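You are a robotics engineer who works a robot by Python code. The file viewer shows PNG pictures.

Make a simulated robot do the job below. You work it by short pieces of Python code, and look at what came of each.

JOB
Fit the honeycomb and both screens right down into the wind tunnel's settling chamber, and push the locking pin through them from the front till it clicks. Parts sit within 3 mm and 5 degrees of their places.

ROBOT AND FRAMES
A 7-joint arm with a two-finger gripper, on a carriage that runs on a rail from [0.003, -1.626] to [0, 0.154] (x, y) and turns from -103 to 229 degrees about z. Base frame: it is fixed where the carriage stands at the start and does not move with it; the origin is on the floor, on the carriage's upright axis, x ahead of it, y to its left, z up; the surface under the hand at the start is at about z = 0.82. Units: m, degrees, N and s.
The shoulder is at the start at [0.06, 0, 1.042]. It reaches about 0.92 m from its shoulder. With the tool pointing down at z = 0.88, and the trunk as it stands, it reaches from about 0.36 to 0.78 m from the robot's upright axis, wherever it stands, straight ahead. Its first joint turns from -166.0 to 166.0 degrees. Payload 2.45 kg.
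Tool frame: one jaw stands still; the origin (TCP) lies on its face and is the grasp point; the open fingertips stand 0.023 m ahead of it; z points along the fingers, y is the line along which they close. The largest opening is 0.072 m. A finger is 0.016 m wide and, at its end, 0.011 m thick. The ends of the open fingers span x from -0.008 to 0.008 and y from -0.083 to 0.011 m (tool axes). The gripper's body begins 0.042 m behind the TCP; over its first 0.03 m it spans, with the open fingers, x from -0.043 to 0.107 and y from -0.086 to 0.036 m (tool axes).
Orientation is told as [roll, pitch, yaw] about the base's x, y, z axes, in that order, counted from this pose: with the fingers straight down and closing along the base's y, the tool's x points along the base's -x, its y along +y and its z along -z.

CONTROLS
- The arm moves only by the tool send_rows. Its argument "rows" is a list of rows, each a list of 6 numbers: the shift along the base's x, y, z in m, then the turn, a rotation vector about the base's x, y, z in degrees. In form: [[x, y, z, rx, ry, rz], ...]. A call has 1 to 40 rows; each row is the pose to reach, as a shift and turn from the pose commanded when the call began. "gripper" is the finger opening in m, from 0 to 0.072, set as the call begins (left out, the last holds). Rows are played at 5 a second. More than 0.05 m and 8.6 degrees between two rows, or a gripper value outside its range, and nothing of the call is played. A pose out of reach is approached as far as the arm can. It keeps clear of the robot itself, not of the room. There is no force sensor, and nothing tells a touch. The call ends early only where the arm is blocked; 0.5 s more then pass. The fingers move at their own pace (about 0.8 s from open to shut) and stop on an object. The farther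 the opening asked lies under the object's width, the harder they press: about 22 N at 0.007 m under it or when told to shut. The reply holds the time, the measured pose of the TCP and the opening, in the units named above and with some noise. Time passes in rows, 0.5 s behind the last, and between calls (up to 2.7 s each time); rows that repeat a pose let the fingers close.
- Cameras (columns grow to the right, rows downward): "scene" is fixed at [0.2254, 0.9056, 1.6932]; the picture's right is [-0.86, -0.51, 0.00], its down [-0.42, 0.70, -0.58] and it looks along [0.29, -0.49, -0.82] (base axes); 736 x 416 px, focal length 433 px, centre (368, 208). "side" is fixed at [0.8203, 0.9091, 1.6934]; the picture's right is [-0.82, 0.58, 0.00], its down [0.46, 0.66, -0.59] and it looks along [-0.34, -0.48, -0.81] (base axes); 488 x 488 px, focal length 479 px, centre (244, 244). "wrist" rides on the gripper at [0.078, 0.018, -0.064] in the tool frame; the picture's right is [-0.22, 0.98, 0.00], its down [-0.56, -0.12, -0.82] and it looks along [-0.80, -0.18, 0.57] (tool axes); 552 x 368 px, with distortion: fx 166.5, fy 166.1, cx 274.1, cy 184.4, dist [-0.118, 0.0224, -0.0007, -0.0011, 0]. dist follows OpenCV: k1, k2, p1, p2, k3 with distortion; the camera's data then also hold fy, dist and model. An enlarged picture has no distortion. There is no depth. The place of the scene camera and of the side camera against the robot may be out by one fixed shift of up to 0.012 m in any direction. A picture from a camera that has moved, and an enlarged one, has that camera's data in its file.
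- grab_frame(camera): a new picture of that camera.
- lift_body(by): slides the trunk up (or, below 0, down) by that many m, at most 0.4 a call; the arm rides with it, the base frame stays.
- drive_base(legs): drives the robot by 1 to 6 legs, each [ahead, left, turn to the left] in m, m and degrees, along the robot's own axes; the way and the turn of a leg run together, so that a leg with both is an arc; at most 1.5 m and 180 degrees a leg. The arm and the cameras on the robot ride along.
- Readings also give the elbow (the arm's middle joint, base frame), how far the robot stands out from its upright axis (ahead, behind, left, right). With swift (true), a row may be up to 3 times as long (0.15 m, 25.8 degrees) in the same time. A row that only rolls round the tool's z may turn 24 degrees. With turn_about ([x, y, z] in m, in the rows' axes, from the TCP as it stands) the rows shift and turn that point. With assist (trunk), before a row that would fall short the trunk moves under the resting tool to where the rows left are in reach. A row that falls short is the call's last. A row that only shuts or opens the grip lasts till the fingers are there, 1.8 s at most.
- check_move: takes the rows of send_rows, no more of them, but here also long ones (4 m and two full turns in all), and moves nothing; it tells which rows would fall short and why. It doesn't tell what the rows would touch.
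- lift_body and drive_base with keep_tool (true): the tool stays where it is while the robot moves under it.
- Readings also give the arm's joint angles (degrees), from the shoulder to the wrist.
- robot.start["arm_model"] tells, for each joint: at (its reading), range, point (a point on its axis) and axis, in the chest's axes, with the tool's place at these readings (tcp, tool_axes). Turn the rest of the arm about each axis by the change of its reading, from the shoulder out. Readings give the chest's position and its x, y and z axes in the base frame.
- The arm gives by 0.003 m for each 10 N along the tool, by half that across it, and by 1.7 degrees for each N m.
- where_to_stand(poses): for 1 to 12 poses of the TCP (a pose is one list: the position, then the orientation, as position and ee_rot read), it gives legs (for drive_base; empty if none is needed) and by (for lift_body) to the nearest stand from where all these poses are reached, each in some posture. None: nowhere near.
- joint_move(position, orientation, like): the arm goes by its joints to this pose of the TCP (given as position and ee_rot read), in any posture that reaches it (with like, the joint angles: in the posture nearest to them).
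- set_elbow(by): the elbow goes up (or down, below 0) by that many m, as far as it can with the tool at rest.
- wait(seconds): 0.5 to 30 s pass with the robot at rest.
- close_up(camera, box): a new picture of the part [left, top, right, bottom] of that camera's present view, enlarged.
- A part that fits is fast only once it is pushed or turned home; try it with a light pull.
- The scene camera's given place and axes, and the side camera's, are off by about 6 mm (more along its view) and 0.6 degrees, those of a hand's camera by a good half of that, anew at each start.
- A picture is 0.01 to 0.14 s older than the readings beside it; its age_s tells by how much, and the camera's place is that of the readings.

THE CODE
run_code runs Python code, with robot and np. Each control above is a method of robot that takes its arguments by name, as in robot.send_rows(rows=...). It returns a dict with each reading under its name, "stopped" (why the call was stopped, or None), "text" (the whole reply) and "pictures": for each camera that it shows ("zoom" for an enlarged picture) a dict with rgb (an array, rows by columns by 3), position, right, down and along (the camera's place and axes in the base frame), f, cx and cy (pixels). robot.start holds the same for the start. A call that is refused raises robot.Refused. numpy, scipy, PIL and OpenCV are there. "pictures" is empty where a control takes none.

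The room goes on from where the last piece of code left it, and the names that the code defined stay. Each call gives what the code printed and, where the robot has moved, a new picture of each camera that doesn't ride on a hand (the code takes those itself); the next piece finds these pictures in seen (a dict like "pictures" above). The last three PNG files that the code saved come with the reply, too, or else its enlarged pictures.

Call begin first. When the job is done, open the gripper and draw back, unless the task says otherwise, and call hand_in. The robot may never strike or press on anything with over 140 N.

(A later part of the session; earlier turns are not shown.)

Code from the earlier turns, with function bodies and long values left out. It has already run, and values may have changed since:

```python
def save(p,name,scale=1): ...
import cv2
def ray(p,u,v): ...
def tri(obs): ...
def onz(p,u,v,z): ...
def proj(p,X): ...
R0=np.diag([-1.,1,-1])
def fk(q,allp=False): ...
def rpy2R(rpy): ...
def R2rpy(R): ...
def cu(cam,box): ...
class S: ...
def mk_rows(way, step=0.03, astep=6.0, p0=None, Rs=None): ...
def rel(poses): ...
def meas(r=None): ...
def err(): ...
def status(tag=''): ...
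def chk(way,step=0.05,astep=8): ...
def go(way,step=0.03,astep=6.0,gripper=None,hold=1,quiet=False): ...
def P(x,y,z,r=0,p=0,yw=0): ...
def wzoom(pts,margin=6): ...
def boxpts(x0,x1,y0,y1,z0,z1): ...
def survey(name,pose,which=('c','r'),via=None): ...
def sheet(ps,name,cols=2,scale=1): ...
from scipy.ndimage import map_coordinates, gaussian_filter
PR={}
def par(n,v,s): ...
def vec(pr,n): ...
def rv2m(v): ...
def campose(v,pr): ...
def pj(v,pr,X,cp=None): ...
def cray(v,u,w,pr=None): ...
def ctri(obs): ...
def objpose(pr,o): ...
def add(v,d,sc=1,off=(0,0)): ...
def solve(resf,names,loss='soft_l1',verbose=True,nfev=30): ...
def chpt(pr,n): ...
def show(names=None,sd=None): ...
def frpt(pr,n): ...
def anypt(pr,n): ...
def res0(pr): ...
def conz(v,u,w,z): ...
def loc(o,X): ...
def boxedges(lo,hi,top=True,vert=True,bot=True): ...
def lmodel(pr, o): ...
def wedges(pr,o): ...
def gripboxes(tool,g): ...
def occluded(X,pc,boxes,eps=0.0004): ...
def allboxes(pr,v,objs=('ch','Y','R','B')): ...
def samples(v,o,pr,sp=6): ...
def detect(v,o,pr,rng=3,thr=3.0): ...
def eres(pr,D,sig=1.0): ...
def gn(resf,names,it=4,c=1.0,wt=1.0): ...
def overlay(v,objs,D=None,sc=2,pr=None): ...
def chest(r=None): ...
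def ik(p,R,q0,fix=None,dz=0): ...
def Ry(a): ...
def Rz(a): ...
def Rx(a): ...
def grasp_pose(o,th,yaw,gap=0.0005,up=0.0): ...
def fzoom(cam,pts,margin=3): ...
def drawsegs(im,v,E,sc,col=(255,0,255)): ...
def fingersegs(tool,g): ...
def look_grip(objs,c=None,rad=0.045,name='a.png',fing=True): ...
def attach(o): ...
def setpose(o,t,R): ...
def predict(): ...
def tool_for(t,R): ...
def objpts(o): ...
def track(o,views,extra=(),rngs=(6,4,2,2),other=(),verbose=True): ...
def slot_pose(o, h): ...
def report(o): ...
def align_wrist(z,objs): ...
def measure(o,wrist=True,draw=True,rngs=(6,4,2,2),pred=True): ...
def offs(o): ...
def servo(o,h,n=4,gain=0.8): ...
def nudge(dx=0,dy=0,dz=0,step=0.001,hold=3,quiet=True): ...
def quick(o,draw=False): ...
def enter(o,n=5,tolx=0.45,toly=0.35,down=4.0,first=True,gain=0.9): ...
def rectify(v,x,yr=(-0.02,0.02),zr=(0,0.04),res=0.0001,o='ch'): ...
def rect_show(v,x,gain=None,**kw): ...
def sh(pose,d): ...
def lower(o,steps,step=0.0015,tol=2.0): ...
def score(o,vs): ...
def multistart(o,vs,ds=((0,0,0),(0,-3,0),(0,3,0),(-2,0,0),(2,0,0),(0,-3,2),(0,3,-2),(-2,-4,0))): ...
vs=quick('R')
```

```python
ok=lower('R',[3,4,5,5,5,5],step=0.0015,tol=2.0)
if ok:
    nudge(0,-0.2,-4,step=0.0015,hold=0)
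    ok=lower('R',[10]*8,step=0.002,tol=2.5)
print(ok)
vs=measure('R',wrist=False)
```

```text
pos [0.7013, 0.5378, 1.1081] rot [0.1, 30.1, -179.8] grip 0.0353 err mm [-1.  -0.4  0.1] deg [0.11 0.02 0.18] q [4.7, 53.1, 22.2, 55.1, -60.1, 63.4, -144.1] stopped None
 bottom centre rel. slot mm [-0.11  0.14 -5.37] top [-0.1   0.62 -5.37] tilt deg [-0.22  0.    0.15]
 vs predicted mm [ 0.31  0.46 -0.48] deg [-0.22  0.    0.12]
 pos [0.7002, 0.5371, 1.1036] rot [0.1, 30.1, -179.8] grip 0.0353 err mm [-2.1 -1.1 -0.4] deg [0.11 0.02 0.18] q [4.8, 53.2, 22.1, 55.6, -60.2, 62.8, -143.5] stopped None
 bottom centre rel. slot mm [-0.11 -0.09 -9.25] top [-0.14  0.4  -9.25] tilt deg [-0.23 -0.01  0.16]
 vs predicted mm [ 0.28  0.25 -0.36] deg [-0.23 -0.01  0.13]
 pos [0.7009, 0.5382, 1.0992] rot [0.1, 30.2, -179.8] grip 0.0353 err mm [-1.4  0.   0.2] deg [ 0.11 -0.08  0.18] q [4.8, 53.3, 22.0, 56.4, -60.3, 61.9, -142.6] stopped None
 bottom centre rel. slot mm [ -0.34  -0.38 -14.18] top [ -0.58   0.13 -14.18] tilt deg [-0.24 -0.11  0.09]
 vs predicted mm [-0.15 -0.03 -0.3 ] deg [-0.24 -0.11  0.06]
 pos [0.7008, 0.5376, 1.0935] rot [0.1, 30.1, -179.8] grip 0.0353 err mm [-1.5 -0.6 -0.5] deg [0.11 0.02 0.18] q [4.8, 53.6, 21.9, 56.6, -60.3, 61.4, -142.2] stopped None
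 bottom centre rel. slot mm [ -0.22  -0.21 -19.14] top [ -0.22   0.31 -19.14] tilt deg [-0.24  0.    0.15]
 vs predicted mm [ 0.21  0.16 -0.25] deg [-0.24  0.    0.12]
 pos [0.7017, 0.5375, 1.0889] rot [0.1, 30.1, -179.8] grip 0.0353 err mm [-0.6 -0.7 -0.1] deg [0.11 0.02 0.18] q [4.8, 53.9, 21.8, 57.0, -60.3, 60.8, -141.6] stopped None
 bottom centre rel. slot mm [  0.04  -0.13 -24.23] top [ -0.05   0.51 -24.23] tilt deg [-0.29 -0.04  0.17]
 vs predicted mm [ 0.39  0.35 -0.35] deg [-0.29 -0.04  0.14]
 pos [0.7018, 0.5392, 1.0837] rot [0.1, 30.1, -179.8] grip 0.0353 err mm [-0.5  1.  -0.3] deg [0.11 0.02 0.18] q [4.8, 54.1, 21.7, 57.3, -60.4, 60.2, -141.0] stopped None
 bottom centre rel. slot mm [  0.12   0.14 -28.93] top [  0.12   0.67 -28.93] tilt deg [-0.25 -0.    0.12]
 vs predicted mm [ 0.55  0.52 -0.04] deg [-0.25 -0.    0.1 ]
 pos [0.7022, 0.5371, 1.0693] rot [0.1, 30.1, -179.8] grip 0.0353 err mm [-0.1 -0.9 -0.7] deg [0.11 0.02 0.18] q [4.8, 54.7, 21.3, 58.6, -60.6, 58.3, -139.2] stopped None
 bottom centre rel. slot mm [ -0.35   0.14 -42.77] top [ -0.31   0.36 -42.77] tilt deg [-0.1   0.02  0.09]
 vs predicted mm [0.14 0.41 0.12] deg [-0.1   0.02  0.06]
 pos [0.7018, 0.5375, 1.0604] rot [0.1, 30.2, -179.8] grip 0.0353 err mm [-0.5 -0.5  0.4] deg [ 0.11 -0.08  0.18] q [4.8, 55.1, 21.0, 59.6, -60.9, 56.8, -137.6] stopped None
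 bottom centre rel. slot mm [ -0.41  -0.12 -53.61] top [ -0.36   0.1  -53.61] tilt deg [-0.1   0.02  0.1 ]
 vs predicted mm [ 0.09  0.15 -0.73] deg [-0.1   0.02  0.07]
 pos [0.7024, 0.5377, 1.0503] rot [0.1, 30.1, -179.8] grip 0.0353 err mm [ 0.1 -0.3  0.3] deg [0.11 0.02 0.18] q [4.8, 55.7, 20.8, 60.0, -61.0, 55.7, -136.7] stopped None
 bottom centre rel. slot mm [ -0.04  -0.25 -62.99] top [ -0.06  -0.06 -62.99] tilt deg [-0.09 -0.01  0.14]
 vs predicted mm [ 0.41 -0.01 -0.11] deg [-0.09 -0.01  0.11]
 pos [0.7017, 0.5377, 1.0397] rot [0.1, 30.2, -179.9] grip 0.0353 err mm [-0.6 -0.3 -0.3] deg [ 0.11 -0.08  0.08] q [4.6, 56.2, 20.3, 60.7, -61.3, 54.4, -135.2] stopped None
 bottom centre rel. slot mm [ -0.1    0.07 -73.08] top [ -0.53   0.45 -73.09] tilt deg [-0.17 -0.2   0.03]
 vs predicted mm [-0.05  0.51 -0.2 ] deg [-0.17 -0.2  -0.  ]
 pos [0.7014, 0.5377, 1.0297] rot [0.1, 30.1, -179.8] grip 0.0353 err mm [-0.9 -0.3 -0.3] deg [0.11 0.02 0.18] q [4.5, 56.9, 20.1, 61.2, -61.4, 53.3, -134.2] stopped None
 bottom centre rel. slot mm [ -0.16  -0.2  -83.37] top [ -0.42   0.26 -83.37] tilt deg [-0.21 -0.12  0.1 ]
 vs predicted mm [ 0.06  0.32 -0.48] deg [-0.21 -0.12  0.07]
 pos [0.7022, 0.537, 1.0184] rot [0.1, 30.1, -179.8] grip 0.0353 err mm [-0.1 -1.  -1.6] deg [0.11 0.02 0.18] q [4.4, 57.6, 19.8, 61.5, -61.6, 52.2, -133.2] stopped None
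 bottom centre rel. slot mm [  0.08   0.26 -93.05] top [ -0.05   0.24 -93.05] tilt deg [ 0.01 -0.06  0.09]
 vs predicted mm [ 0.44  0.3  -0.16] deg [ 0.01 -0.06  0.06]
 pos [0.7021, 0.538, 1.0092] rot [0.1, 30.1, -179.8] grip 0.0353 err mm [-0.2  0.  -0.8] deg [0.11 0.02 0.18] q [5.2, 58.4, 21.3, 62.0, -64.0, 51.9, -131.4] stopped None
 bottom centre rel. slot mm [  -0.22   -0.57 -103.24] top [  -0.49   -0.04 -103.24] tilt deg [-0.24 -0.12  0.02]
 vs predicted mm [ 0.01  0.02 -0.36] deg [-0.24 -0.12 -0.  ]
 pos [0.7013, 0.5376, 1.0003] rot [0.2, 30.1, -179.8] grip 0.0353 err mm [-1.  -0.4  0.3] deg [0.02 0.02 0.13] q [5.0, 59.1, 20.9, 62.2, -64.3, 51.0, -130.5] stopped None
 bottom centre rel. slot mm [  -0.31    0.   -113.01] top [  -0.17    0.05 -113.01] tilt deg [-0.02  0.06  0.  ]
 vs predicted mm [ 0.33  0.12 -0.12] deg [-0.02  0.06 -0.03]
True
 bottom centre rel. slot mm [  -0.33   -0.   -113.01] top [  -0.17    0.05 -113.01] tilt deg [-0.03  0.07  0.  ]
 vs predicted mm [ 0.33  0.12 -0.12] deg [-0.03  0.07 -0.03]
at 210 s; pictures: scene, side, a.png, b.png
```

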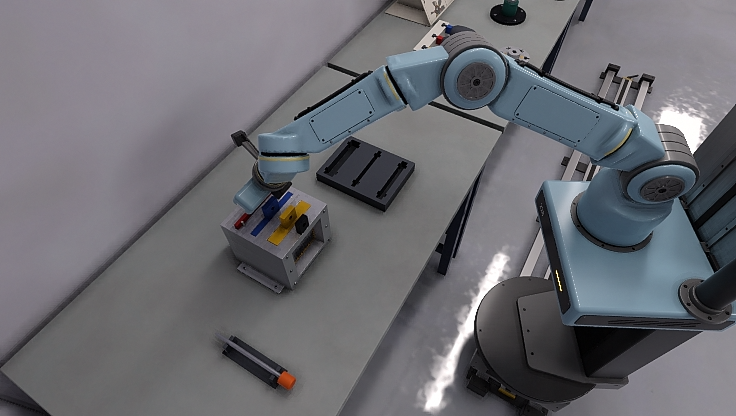

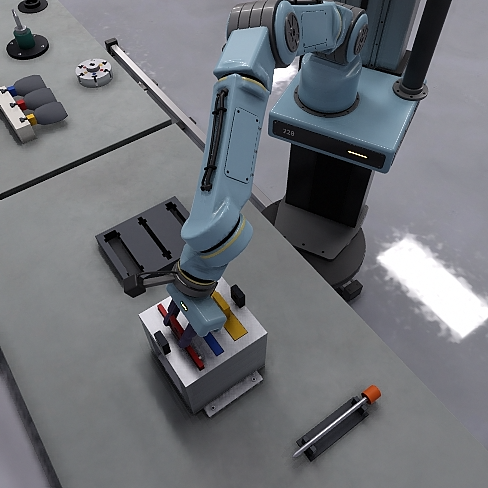

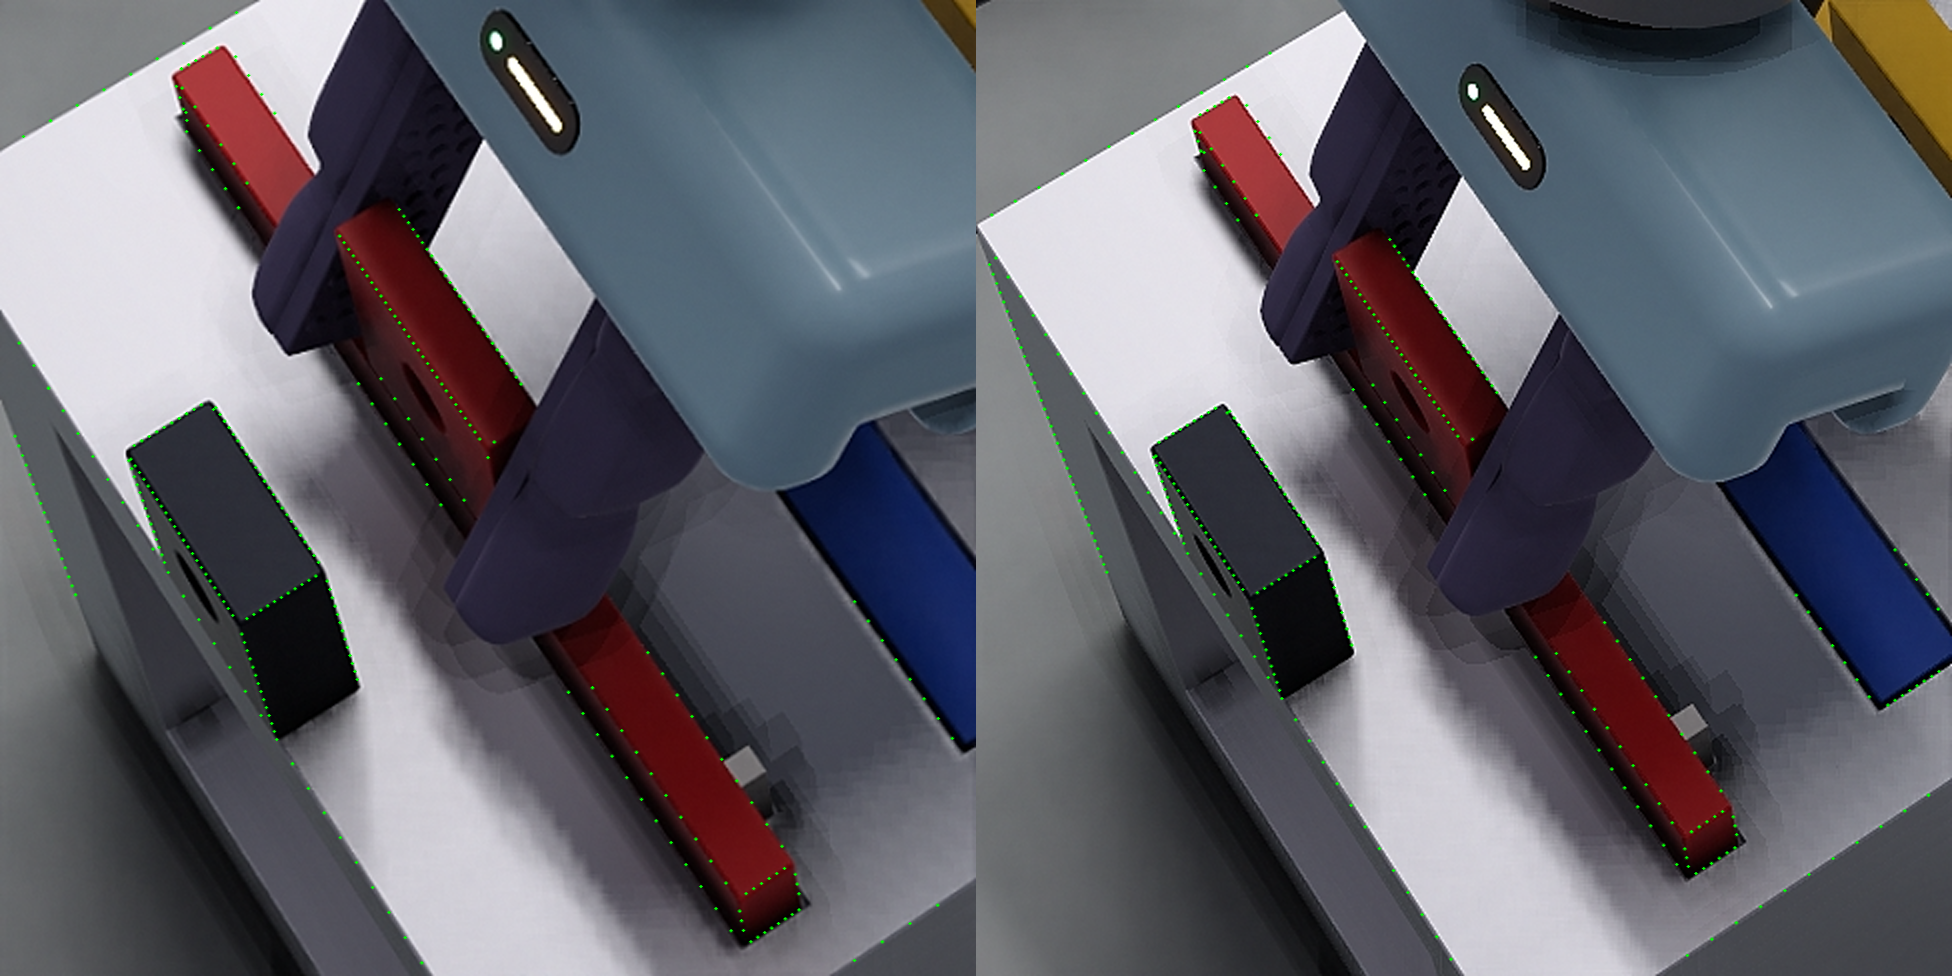

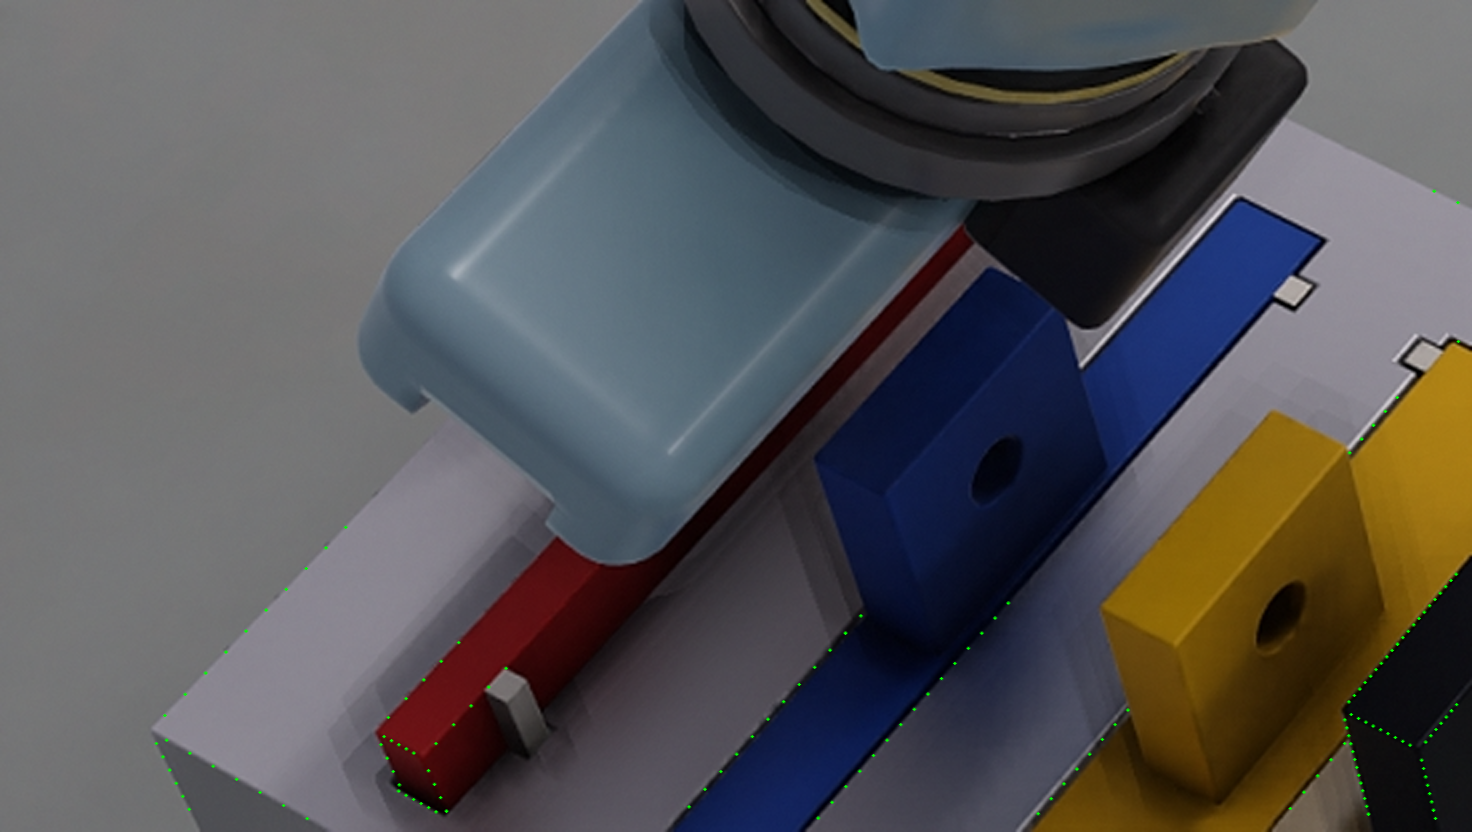

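```python
nudge(0,0,-7,step=0.0015,hold=1,quiet=False);vs=quick('R')
nudge(0,0,-7.3,step=0.001,hold=2,quiet=False)
setpose('R',*slot_pose('R',-0.125));vs=measure('R',wrist=False,pred=False)
```

```text
pos [0.7019, 0.5375, 0.9923] rot [0.1, 30.1, -179.8] grip 0.0353 err mm [-0.4 -0.5 -0.7] deg [0.11 0.02 0.18] q [5.0, 59.5, 20.7, 62.5, -64.4, 50.2, -129.6] stopped None
 bottom centre rel. slot mm [   0.44   -0.69 -119.29] top [  -0.36    0.03 -119.3 ] tilt deg [-0.33 -0.37  0.11]
 vs predicted mm [0.15 0.1  0.59] deg [-0.33 -0.37  0.08]
 pos [0.7022, 0.5377, 0.9882] rot [0.0, 30.1, -179.9] grip 0.0353 err mm [-0.1 -0.3  2.5] deg [0.19 0.02 0.13] q [4.9, 59.8, 20.5, 62.8, -64.6, 49.4, -128.8] stopped None
 bottom centre rel. slot mm [   5.75   -1.7  -124.41] top [   0.86   -0.23 -124.52] tilt deg [-0.67 -2.25  0.11]
 vs predicted mm [ 0.86 -0.23  0.48] deg [-0.67 -2.25  0.11]
at 214 s; pictures: scene, side, a.png, b.png
```

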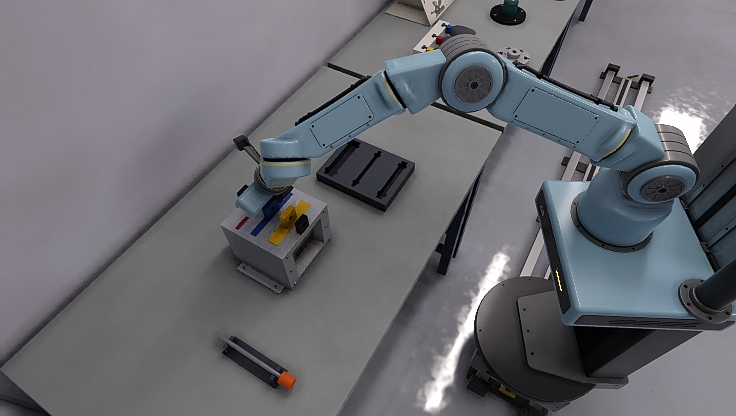

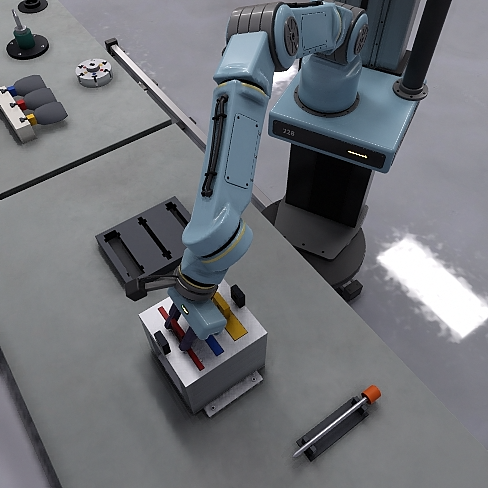

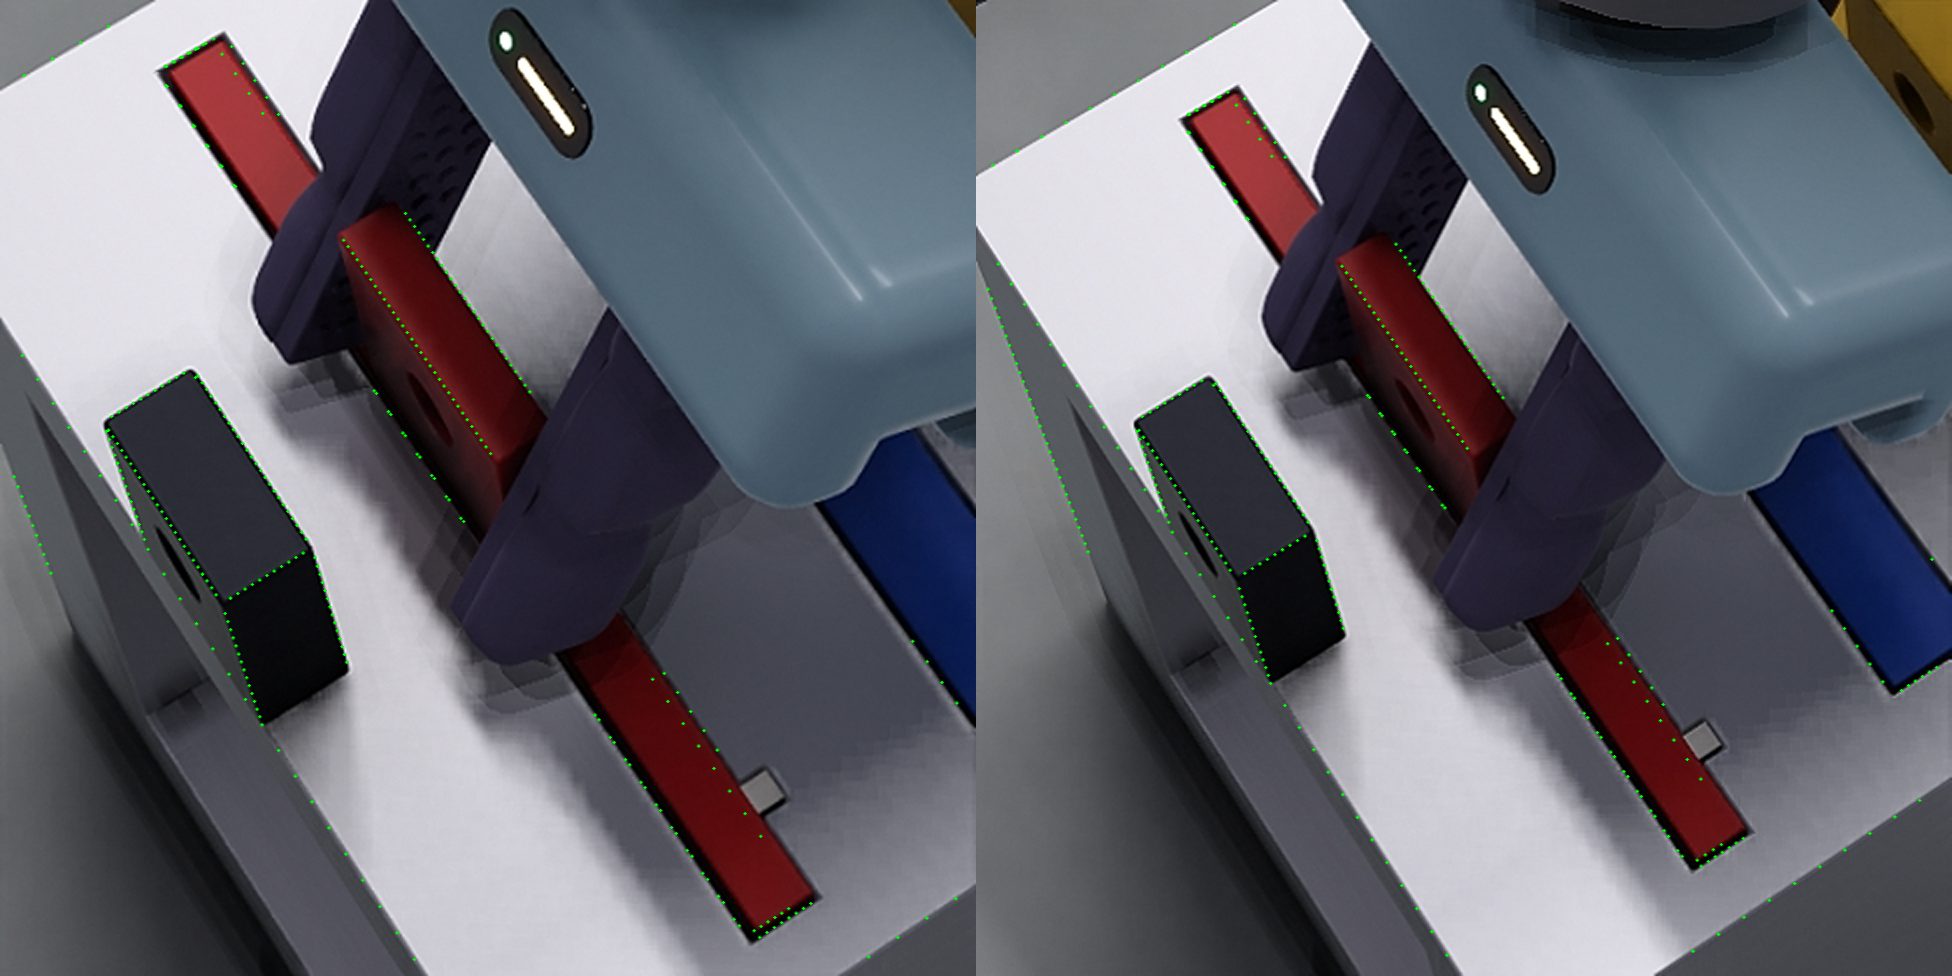

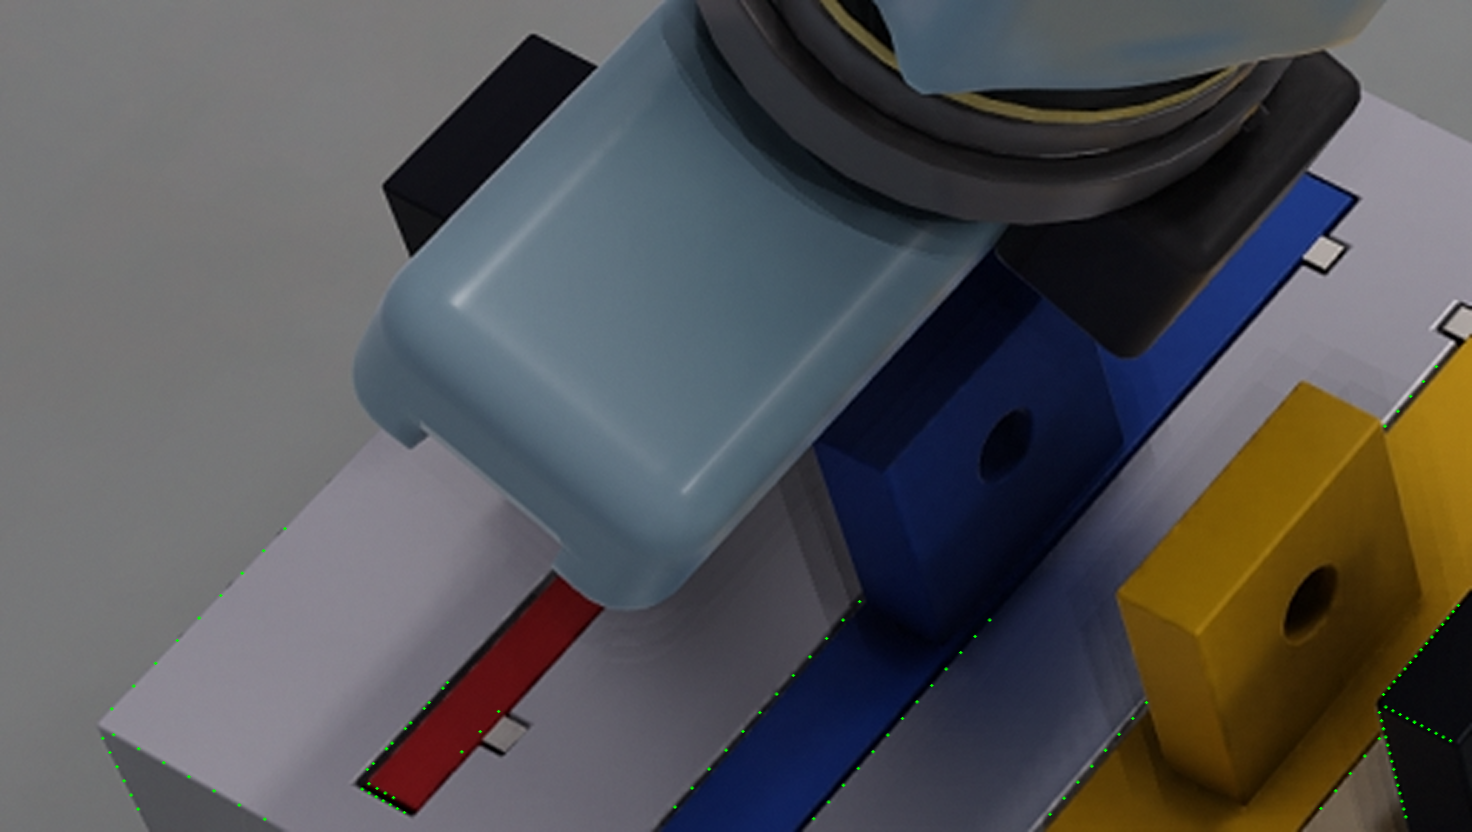

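```python
setpose('R',*slot_pose('R',-0.125))
nudge(0,0,1.5,hold=1)
go([(S.p,S.R)],gripper=0.052,hold=3)
go([(S.p+[0,-0.004,0.002],S.R)],step=0.002,hold=0,quiet=True)
go([(S.p+[0,0,0.09],S.R)],step=0.012,hold=0)
way=[(np.array([0.58,0.46,1.12]),Rz(110)@Ry(10)@R0),(np.array([0.50,0.44,1.12]),Rz(20)@Ry(-5)@R0)]
go(way,step=0.03,astep=7,hold=2)
pa=boxpts(0.583,0.66,0.535,0.572,0.96,0.998);pb=boxpts(0.66,0.743,0.535,0.572,0.96,0.998)
za=fzoom('scene',pa,1);zb=fzoom('side',pa,1);zc=fzoom('scene',pb,1);zd=fzoom('side',pb,1)
sheet([rect_show(za,-0.080),rect_show(za,-0.046),rect_show(zc,-0.001),rect_show(zc,0.039),rect_show(zc,0.068),
       rect_show(zb,-0.068),rect_show(zb,-0.034),rect_show(zd,0.011),rect_show(zd,0.047),rect_show(zd,0.080)],'a.png',5)
pp=boxpts(0.45,0.66,0.775,0.81,0.82,0.865)
PIN={'sc':fzoom('scene',pp,1),'sd':fzoom('side',pp,1)}
save(PIN['sc'],'b.png',2);save(PIN['sd'],'c.png',2)
```

```text
pos [0.7015, 0.5372, 0.9873] rot [0.0, 30.1, -179.9] grip 0.0514 err mm [-0.8 -0.8  0.1] deg [0.19 0.02 0.13] q [4.9, 59.9, 20.4, 62.9, -64.6, 49.3, -128.6] stopped None
 pos [0.7019, 0.5334, 1.0782] rot [0.0, 30.1, -179.9] grip 0.0514 err mm [-0.4 -0.6 -1. ] deg [0.19 0.02 0.13] q [5.7, 53.8, 22.5, 58.9, -61.3, 59.0, -139.6] stopped None
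 pos [0.4995, 0.4387, 1.1206] rot [-0.1, -4.9, 19.9] grip 0.0514 err mm [-0.5 -1.3  0.6] deg [-0.13  0.06 -0.11] q [-0.5, 25.7, 2.5, 97.9, -18.8, 60.4, -3.9] stopped None
at 224 s; pictures: scene, side, a.png, b.png, c.png
```

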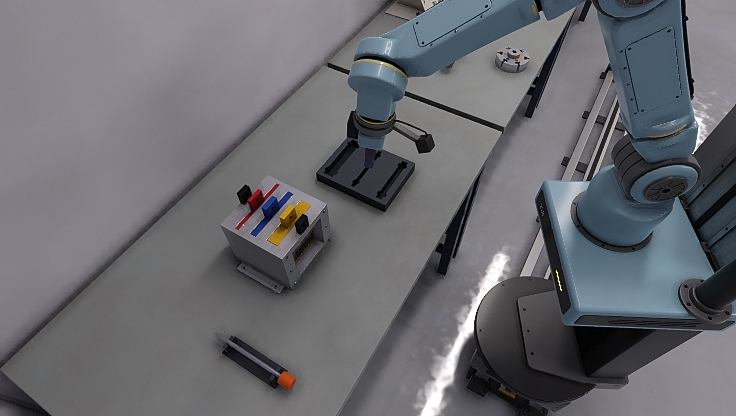

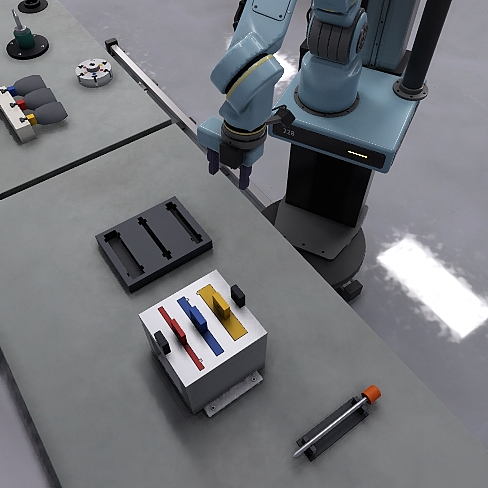

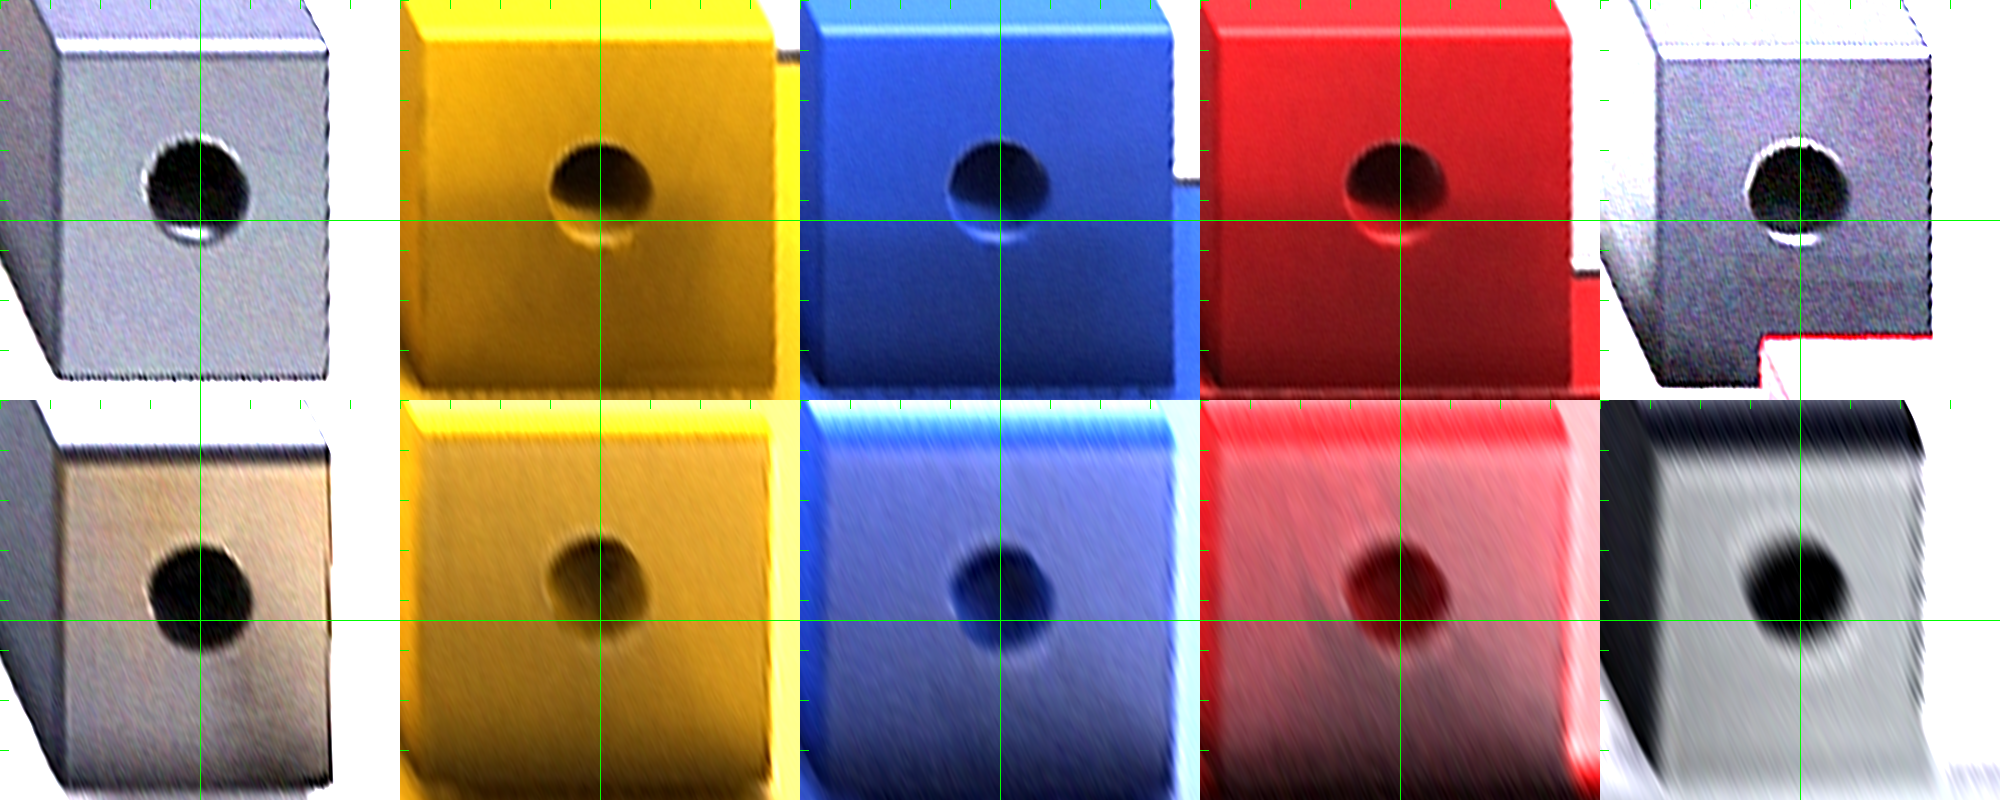

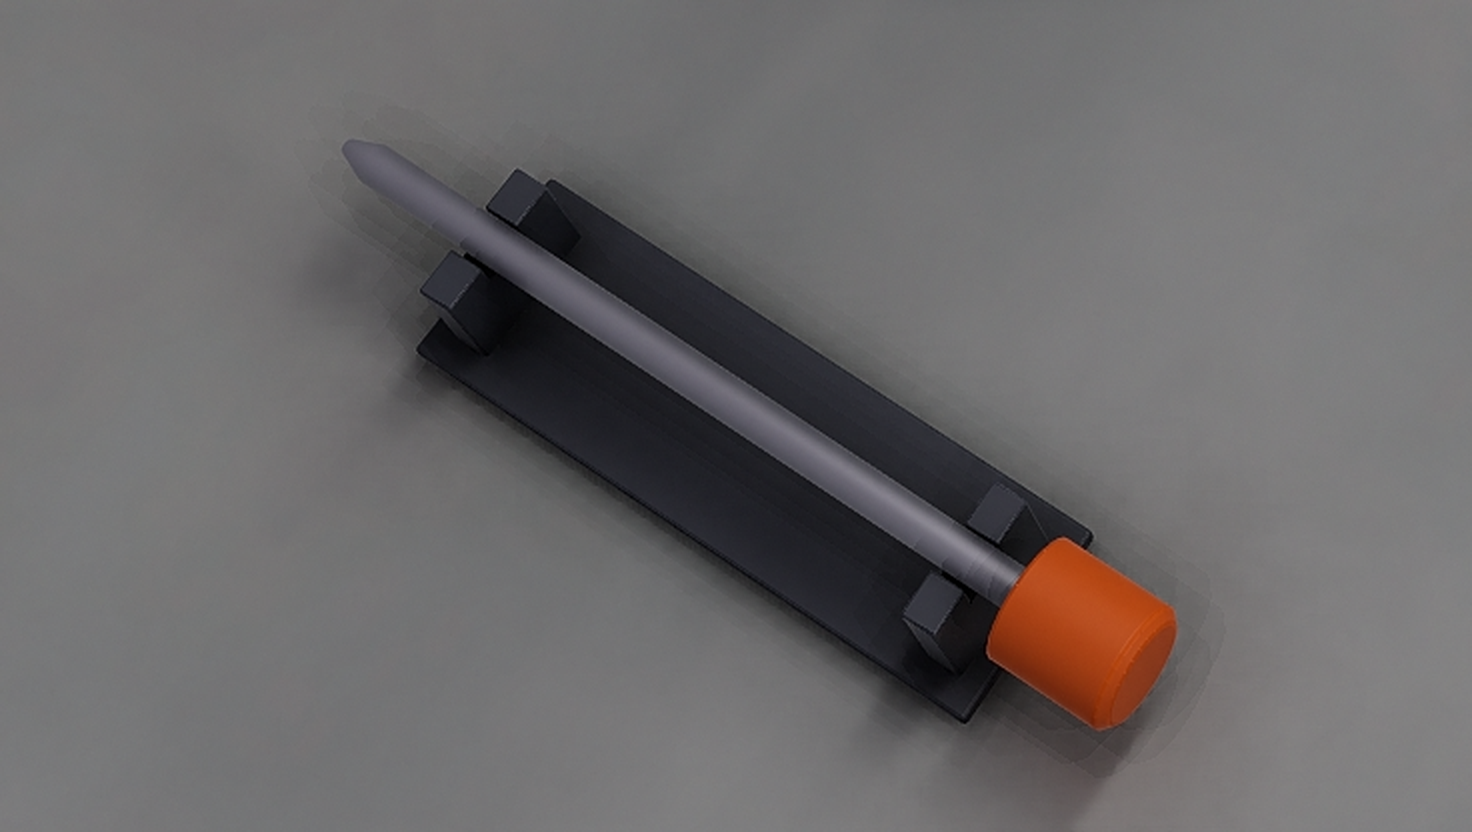

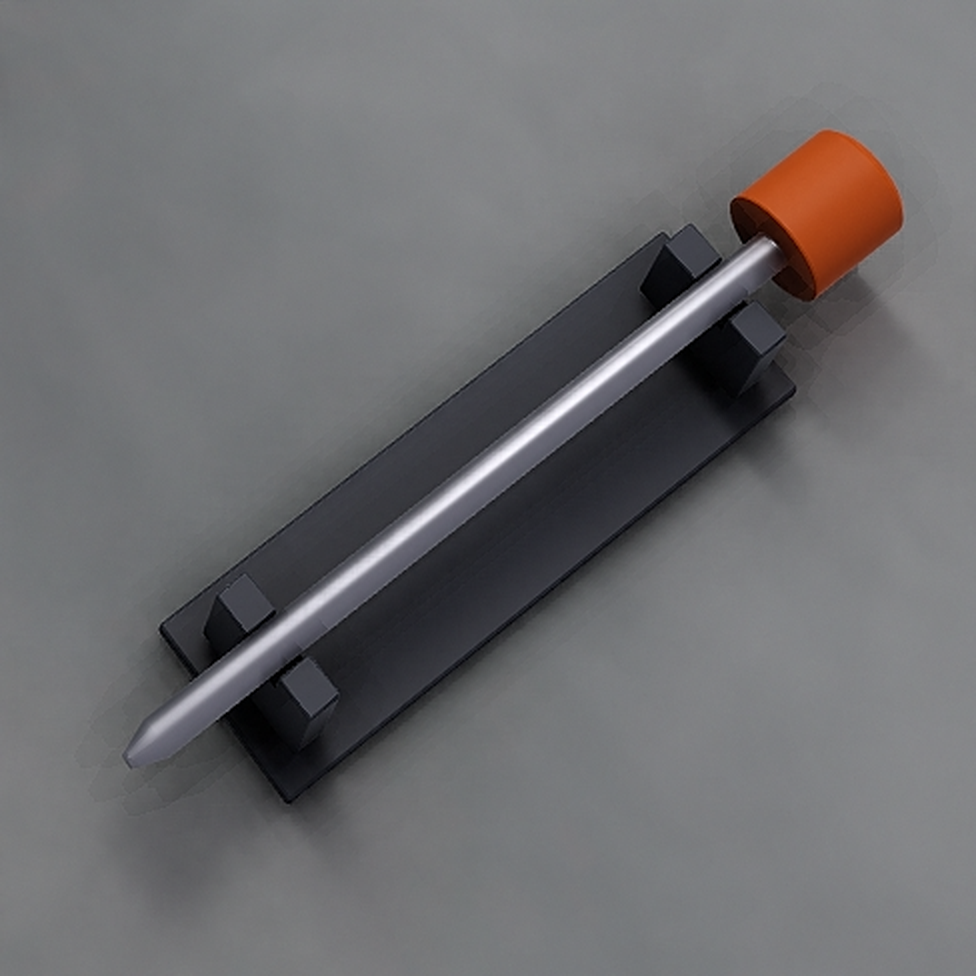

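```python
for n,v,s_ in [('P_t0',0.483,.004),('P_t1',0.7917,.004),('P_t2',0.850,.004),('P_r0',0,1e-6),('P_r1',0,.03),('P_r2',0,.03),
  ('rs',0.0045,.001),('rh',0.013,.002),('Lh',0.024,.003),('Ls',0.166,.004),('Lc',0.008,.003),('rt',0.002,.001)]: par(n,v,s_)
def pinpts(pr,c):
    t,R=objpose(pr,'P');cl=(c-t)@R;d=np.hypot(cl[1],cl[2]);u=np.array([0,cl[1],cl[2]])/d;n=np.array([0,-u[2],u[1]]);ex=np.array([1.,0,0])
    X=[];T=[];V=[];K=[]
    def sil(x0,r0,x1,r1,N,k):
        for sg in(-1,1):
            sl=(r1-r0)/(x1-x0);q=np.clip((r0+sl*(cl[0]-x0))/d,-.99,.99);w=sg*np.sqrt(1-q*q)*n+q*u
            a=ex*x0+r0*w;b=ex*x1+r1*w;s_=(np.arange(N)+.5)/N
            X.append(a+(b-a)*s_[:,None]);T.append(np.tile((b-a)/np.linalg.norm(b-a),(N,1)));V.append(np.ones(N,bool));K.extend([k]*N)
    def rim(x,r,N,face,k):
        a=(np.arange(N)+.5)/N*2*np.pi;w=np.stack([0*a,np.cos(a),np.sin(a)],1)
        X.append(ex*x+r*w);T.append(np.stack([0*a,-np.sin(a),np.cos(a)],1));V.append(((w@cl-r)>0.15*d)|((cl[0]-x)*face>0.01)&((w@cl-r)<-0.15*d));K.extend([k]*N)
    Ls,Lc,rs,rh,Lh=pr['Ls'],pr['Lc'],pr['rs'],pr['rh'],pr['Lh']
    sil(0.002,rs,Ls-Lc-0.001,rs,70,'shaft');sil(Ls-Lc,rs,Ls,pr['rt'],8,'cone');sil(-Lh+0.002,rh,-0.002,rh,14,'head')
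    rim(0,rh,48,1,'front');rim(-Lh,rh,48,0,'back');rim(Ls,pr['rt'],16,0,'tip')
    X=np.vstack(X);T=np.vstack(T);V=np.concatenate(V);K=np.array(K)
    # rims: keep only the part that is an outline or a clear crease
    if cl[0]<-Lh: V[K=='back']=False
    if cl[0]>Ls: V[K=='tip']=False
    if cl[0]<0:
        s_=(0-X[:,0])/(cl[0]-X[:,0]);Q=X+(cl-X)*s_[:,None];V&=~((K=='shaft')&(np.hypot(Q[:,1],Q[:,2])<rh+0.001))
    return X@R.T+t,T@R.T,V,K
def edge_search(v,uv,d,rng,thr):
    n=np.stack([-d[:,1],d[:,0]],1)
    if 'sm' not in v: v['sm']=gaussian_filter(v['rgb'].astype(np.float32),(0.6,0.6,0))
    s_=np.arange(-rng-1,rng+1.01,0.25);ta=np.array([-1.5,-.75,0,.75,1.5])
    Pp=uv[:,None,None,:]+s_[None,:,None,None]*n[:,None,None,:]+ta[None,None,:,None]*d[:,None,None,:]-0.5
    I=np.stack([map_coordinates(v['sm'][...,c],[Pp[...,1],Pp[...,0]],order=1,mode='nearest').mean(2) for c in range(3)],-1)
    G=np.linalg.norm(I[:,4:]-I[:,:-4],axis=-1);ss=s_[2:-2]
    k=(G*np.exp(-0.5*(ss/(rng*1.2))**2)).argmax(1);ok=(k>1)&(k<len(ss)-2);k=np.clip(k,2,len(ss)-3);ar=np.arange(len(k));ok&=G[ar,k]>thr*1.7
    W=np.stack([G[ar,np.clip(k+j,0,len(ss)-1)] for j in range(-4,5)],1);W=np.maximum(W-0.6*W.max(1,keepdims=True),0)
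    off=ss[k]+0.25*(W*np.arange(-4,5)).sum(1)/W.sum(1).clip(1e-6)
    return ok,uv+off[:,None]*n,n
def pinsamp(v,pr):
    cp=campose(v,pr);X,T,V,K=pinpts(pr,cp[0]);uv=pj(v,pr,X,cp);h,w=v['rgb'].shape[:2]
    V=V&~occluded(X,cp[0],allboxes(pr,v))&(uv[:,0]>6)&(uv[:,0]<w-6)&(uv[:,1]>6)&(uv[:,1]<h-6)&(((X-cp[0])@cp[1])[:,2]>0.02)
    d=pj(v,pr,X+T*1e-4,cp)-uv;d/=np.linalg.norm(d,axis=1)[:,None];ii=np.where(V)[0]
    return ii,uv[ii],d[ii]
def pindet(v,rng):
    ii,uv,d=pinsamp(v,PR)
    if len(ii)==0: return None
    ok,m,n=edge_search(v,uv,d,rng,2.0);return dict(v=v,ii=ii[ok],m=m[ok],n=n[ok])
def pinres(pr,D,sig=1.):
    out=[]
    for d in D:
        cp=campose(d['v'],pr);X=pinpts(pr,cp[0])[0][d['ii']];out.append(((pj(d['v'],pr,X,cp)-d['m'])*d['n']).sum(1))
    return np.concatenate(out)/sig
def pintrack(vs,extra=(),rngs=(8,5,3,2)):
    names=['P_t0','P_t1','P_t2','P_r1','P_r2']+list(extra)
    for rng in rngs:
        D=[d for v in vs for d in [pindet(v,rng)] if d]
        sd=gn(lambda pr:pinres(pr,D,0.5*max(1,rng/3)),names,it=2,wt=0.25)
    r_=pinres(PR,D);n=sum(len(pinsamp(v,PR)[0]) for v in vs)
    return sd,np.exp(-0.5*(r_/0.6)**2).sum()/n
def pinover(v,sc=2,objs=()):
    im=overlay(v,objs,sc=sc)
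    for a in pinsamp(v,PR)[1]: cv2.circle(im,(int(round((a[0]*sc-.5)*8)),int(round((a[1]*sc-.5)*8))),8,(0,255,255),-1,cv2.LINE_AA,3)
    return im
PIN['sc2']=fzoom('scene',boxpts(0.45,0.53,0.778,0.805,0.835,0.865),1);PIN['sd2']=fzoom('side',boxpts(0.45,0.53,0.778,0.805,0.835,0.865),1)
PIN['sc3']=fzoom('scene',boxpts(0.6,0.66,0.778,0.805,0.835,0.865),1);PIN['sd3']=fzoom('side',boxpts(0.6,0.66,0.778,0.805,0.835,0.865),1)
dims=['rs','rh','Lh','Ls','Lc','rt']
sd_,scv=pintrack(list(PIN.values()),dims,rngs=(10,8,5,3,2));print(scv);show(list(sd_),sd_)
sheet([pinover(PIN['sc2']),pinover(PIN['sc3'])],'a.png',1);sheet([pinover(PIN['sd2']),pinover(PIN['sd3'])],'b.png')
for th in (40,45,55):
  for p in ([0.46,0.779,0.859],[0.46,0.779,0.95],[0.385,0.541,0.99],[0.48,0.541,0.99],[0.56,0.541,0.99]):
    q,e=ik(np.array(p),Ry(-th)@Rz(180)@R0,[-20,50,0,80,-50,60,-130],(2,0));print(th,p,q.round(0),round(e,2))
```

```text
0.8540569044264734
P_t0 482.45±0.03; P_t1 792.96±0.02; P_t2 850.98±0.08; P_r1 1.18±1.32; P_r2 2.32±0.21; rs 4.02±0.01; rh 11.93±0.02; Lh 24.78±0.08; Ls 165.92±0.18; Lc 7.16±0.20; rt 1.49±0.08
40 [0.46, 0.779, 0.859] [-36.  72.  -0.  59. -70.  51. -89.] 0.0
40 [0.46, 0.779, 0.95] [-36.  63.  -0.  62. -66.  56. -97.] 0.0
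40 [0.385, 0.541, 0.99] [ -31.   34.    0.  123. -101.   39.  -47.] 0.0
40 [0.48, 0.541, 0.99] [-21.  39.   0. 112. -97.  34. -59.] 0.0
40 [0.56, 0.541, 0.99] [-15.  44.  -0. 100. -87.  31. -74.] 0.0
45 [0.46, 0.779, 0.859] [-37.  73.  -0.  60. -78.  53. -82.] 0.0
45 [0.46, 0.779, 0.95] [-37.  64.  -0.  64. -74.  56. -90.] 0.0
45 [0.385, 0.541, 0.99] [ -32.   35.    0.  124. -109.   45.  -41.] 0.0
45 [0.48, 0.541, 0.99] [ -22.   39.    0.  113. -108.   39.  -50.] 0.0
45 [0.56, 0.541, 0.99] [ -15.   44.    0.  102. -101.   34.  -62.] 0.0
55 [0.46, 0.779, 0.859] [-38.  74.  -0.  62. -94.  59. -71.] 0.0
55 [0.46, 0.779, 0.95] [-38.  65.  -0.  66. -90.  60. -78.] 0.0
55 [0.385, 0.541, 0.99] [ -35.   38.    0.  126. -121.   57.  -34.] 0.0
55 [0.48, 0.541, 0.99] [ -24.   41.    0.  116. -124.   51.  -40.] 0.0
55 [0.56, 0.541, 0.99] [ -17.   45.    0.  105. -122.   45.  -46.] 0.0
at 224 s; pictures: a.png, b.png
```

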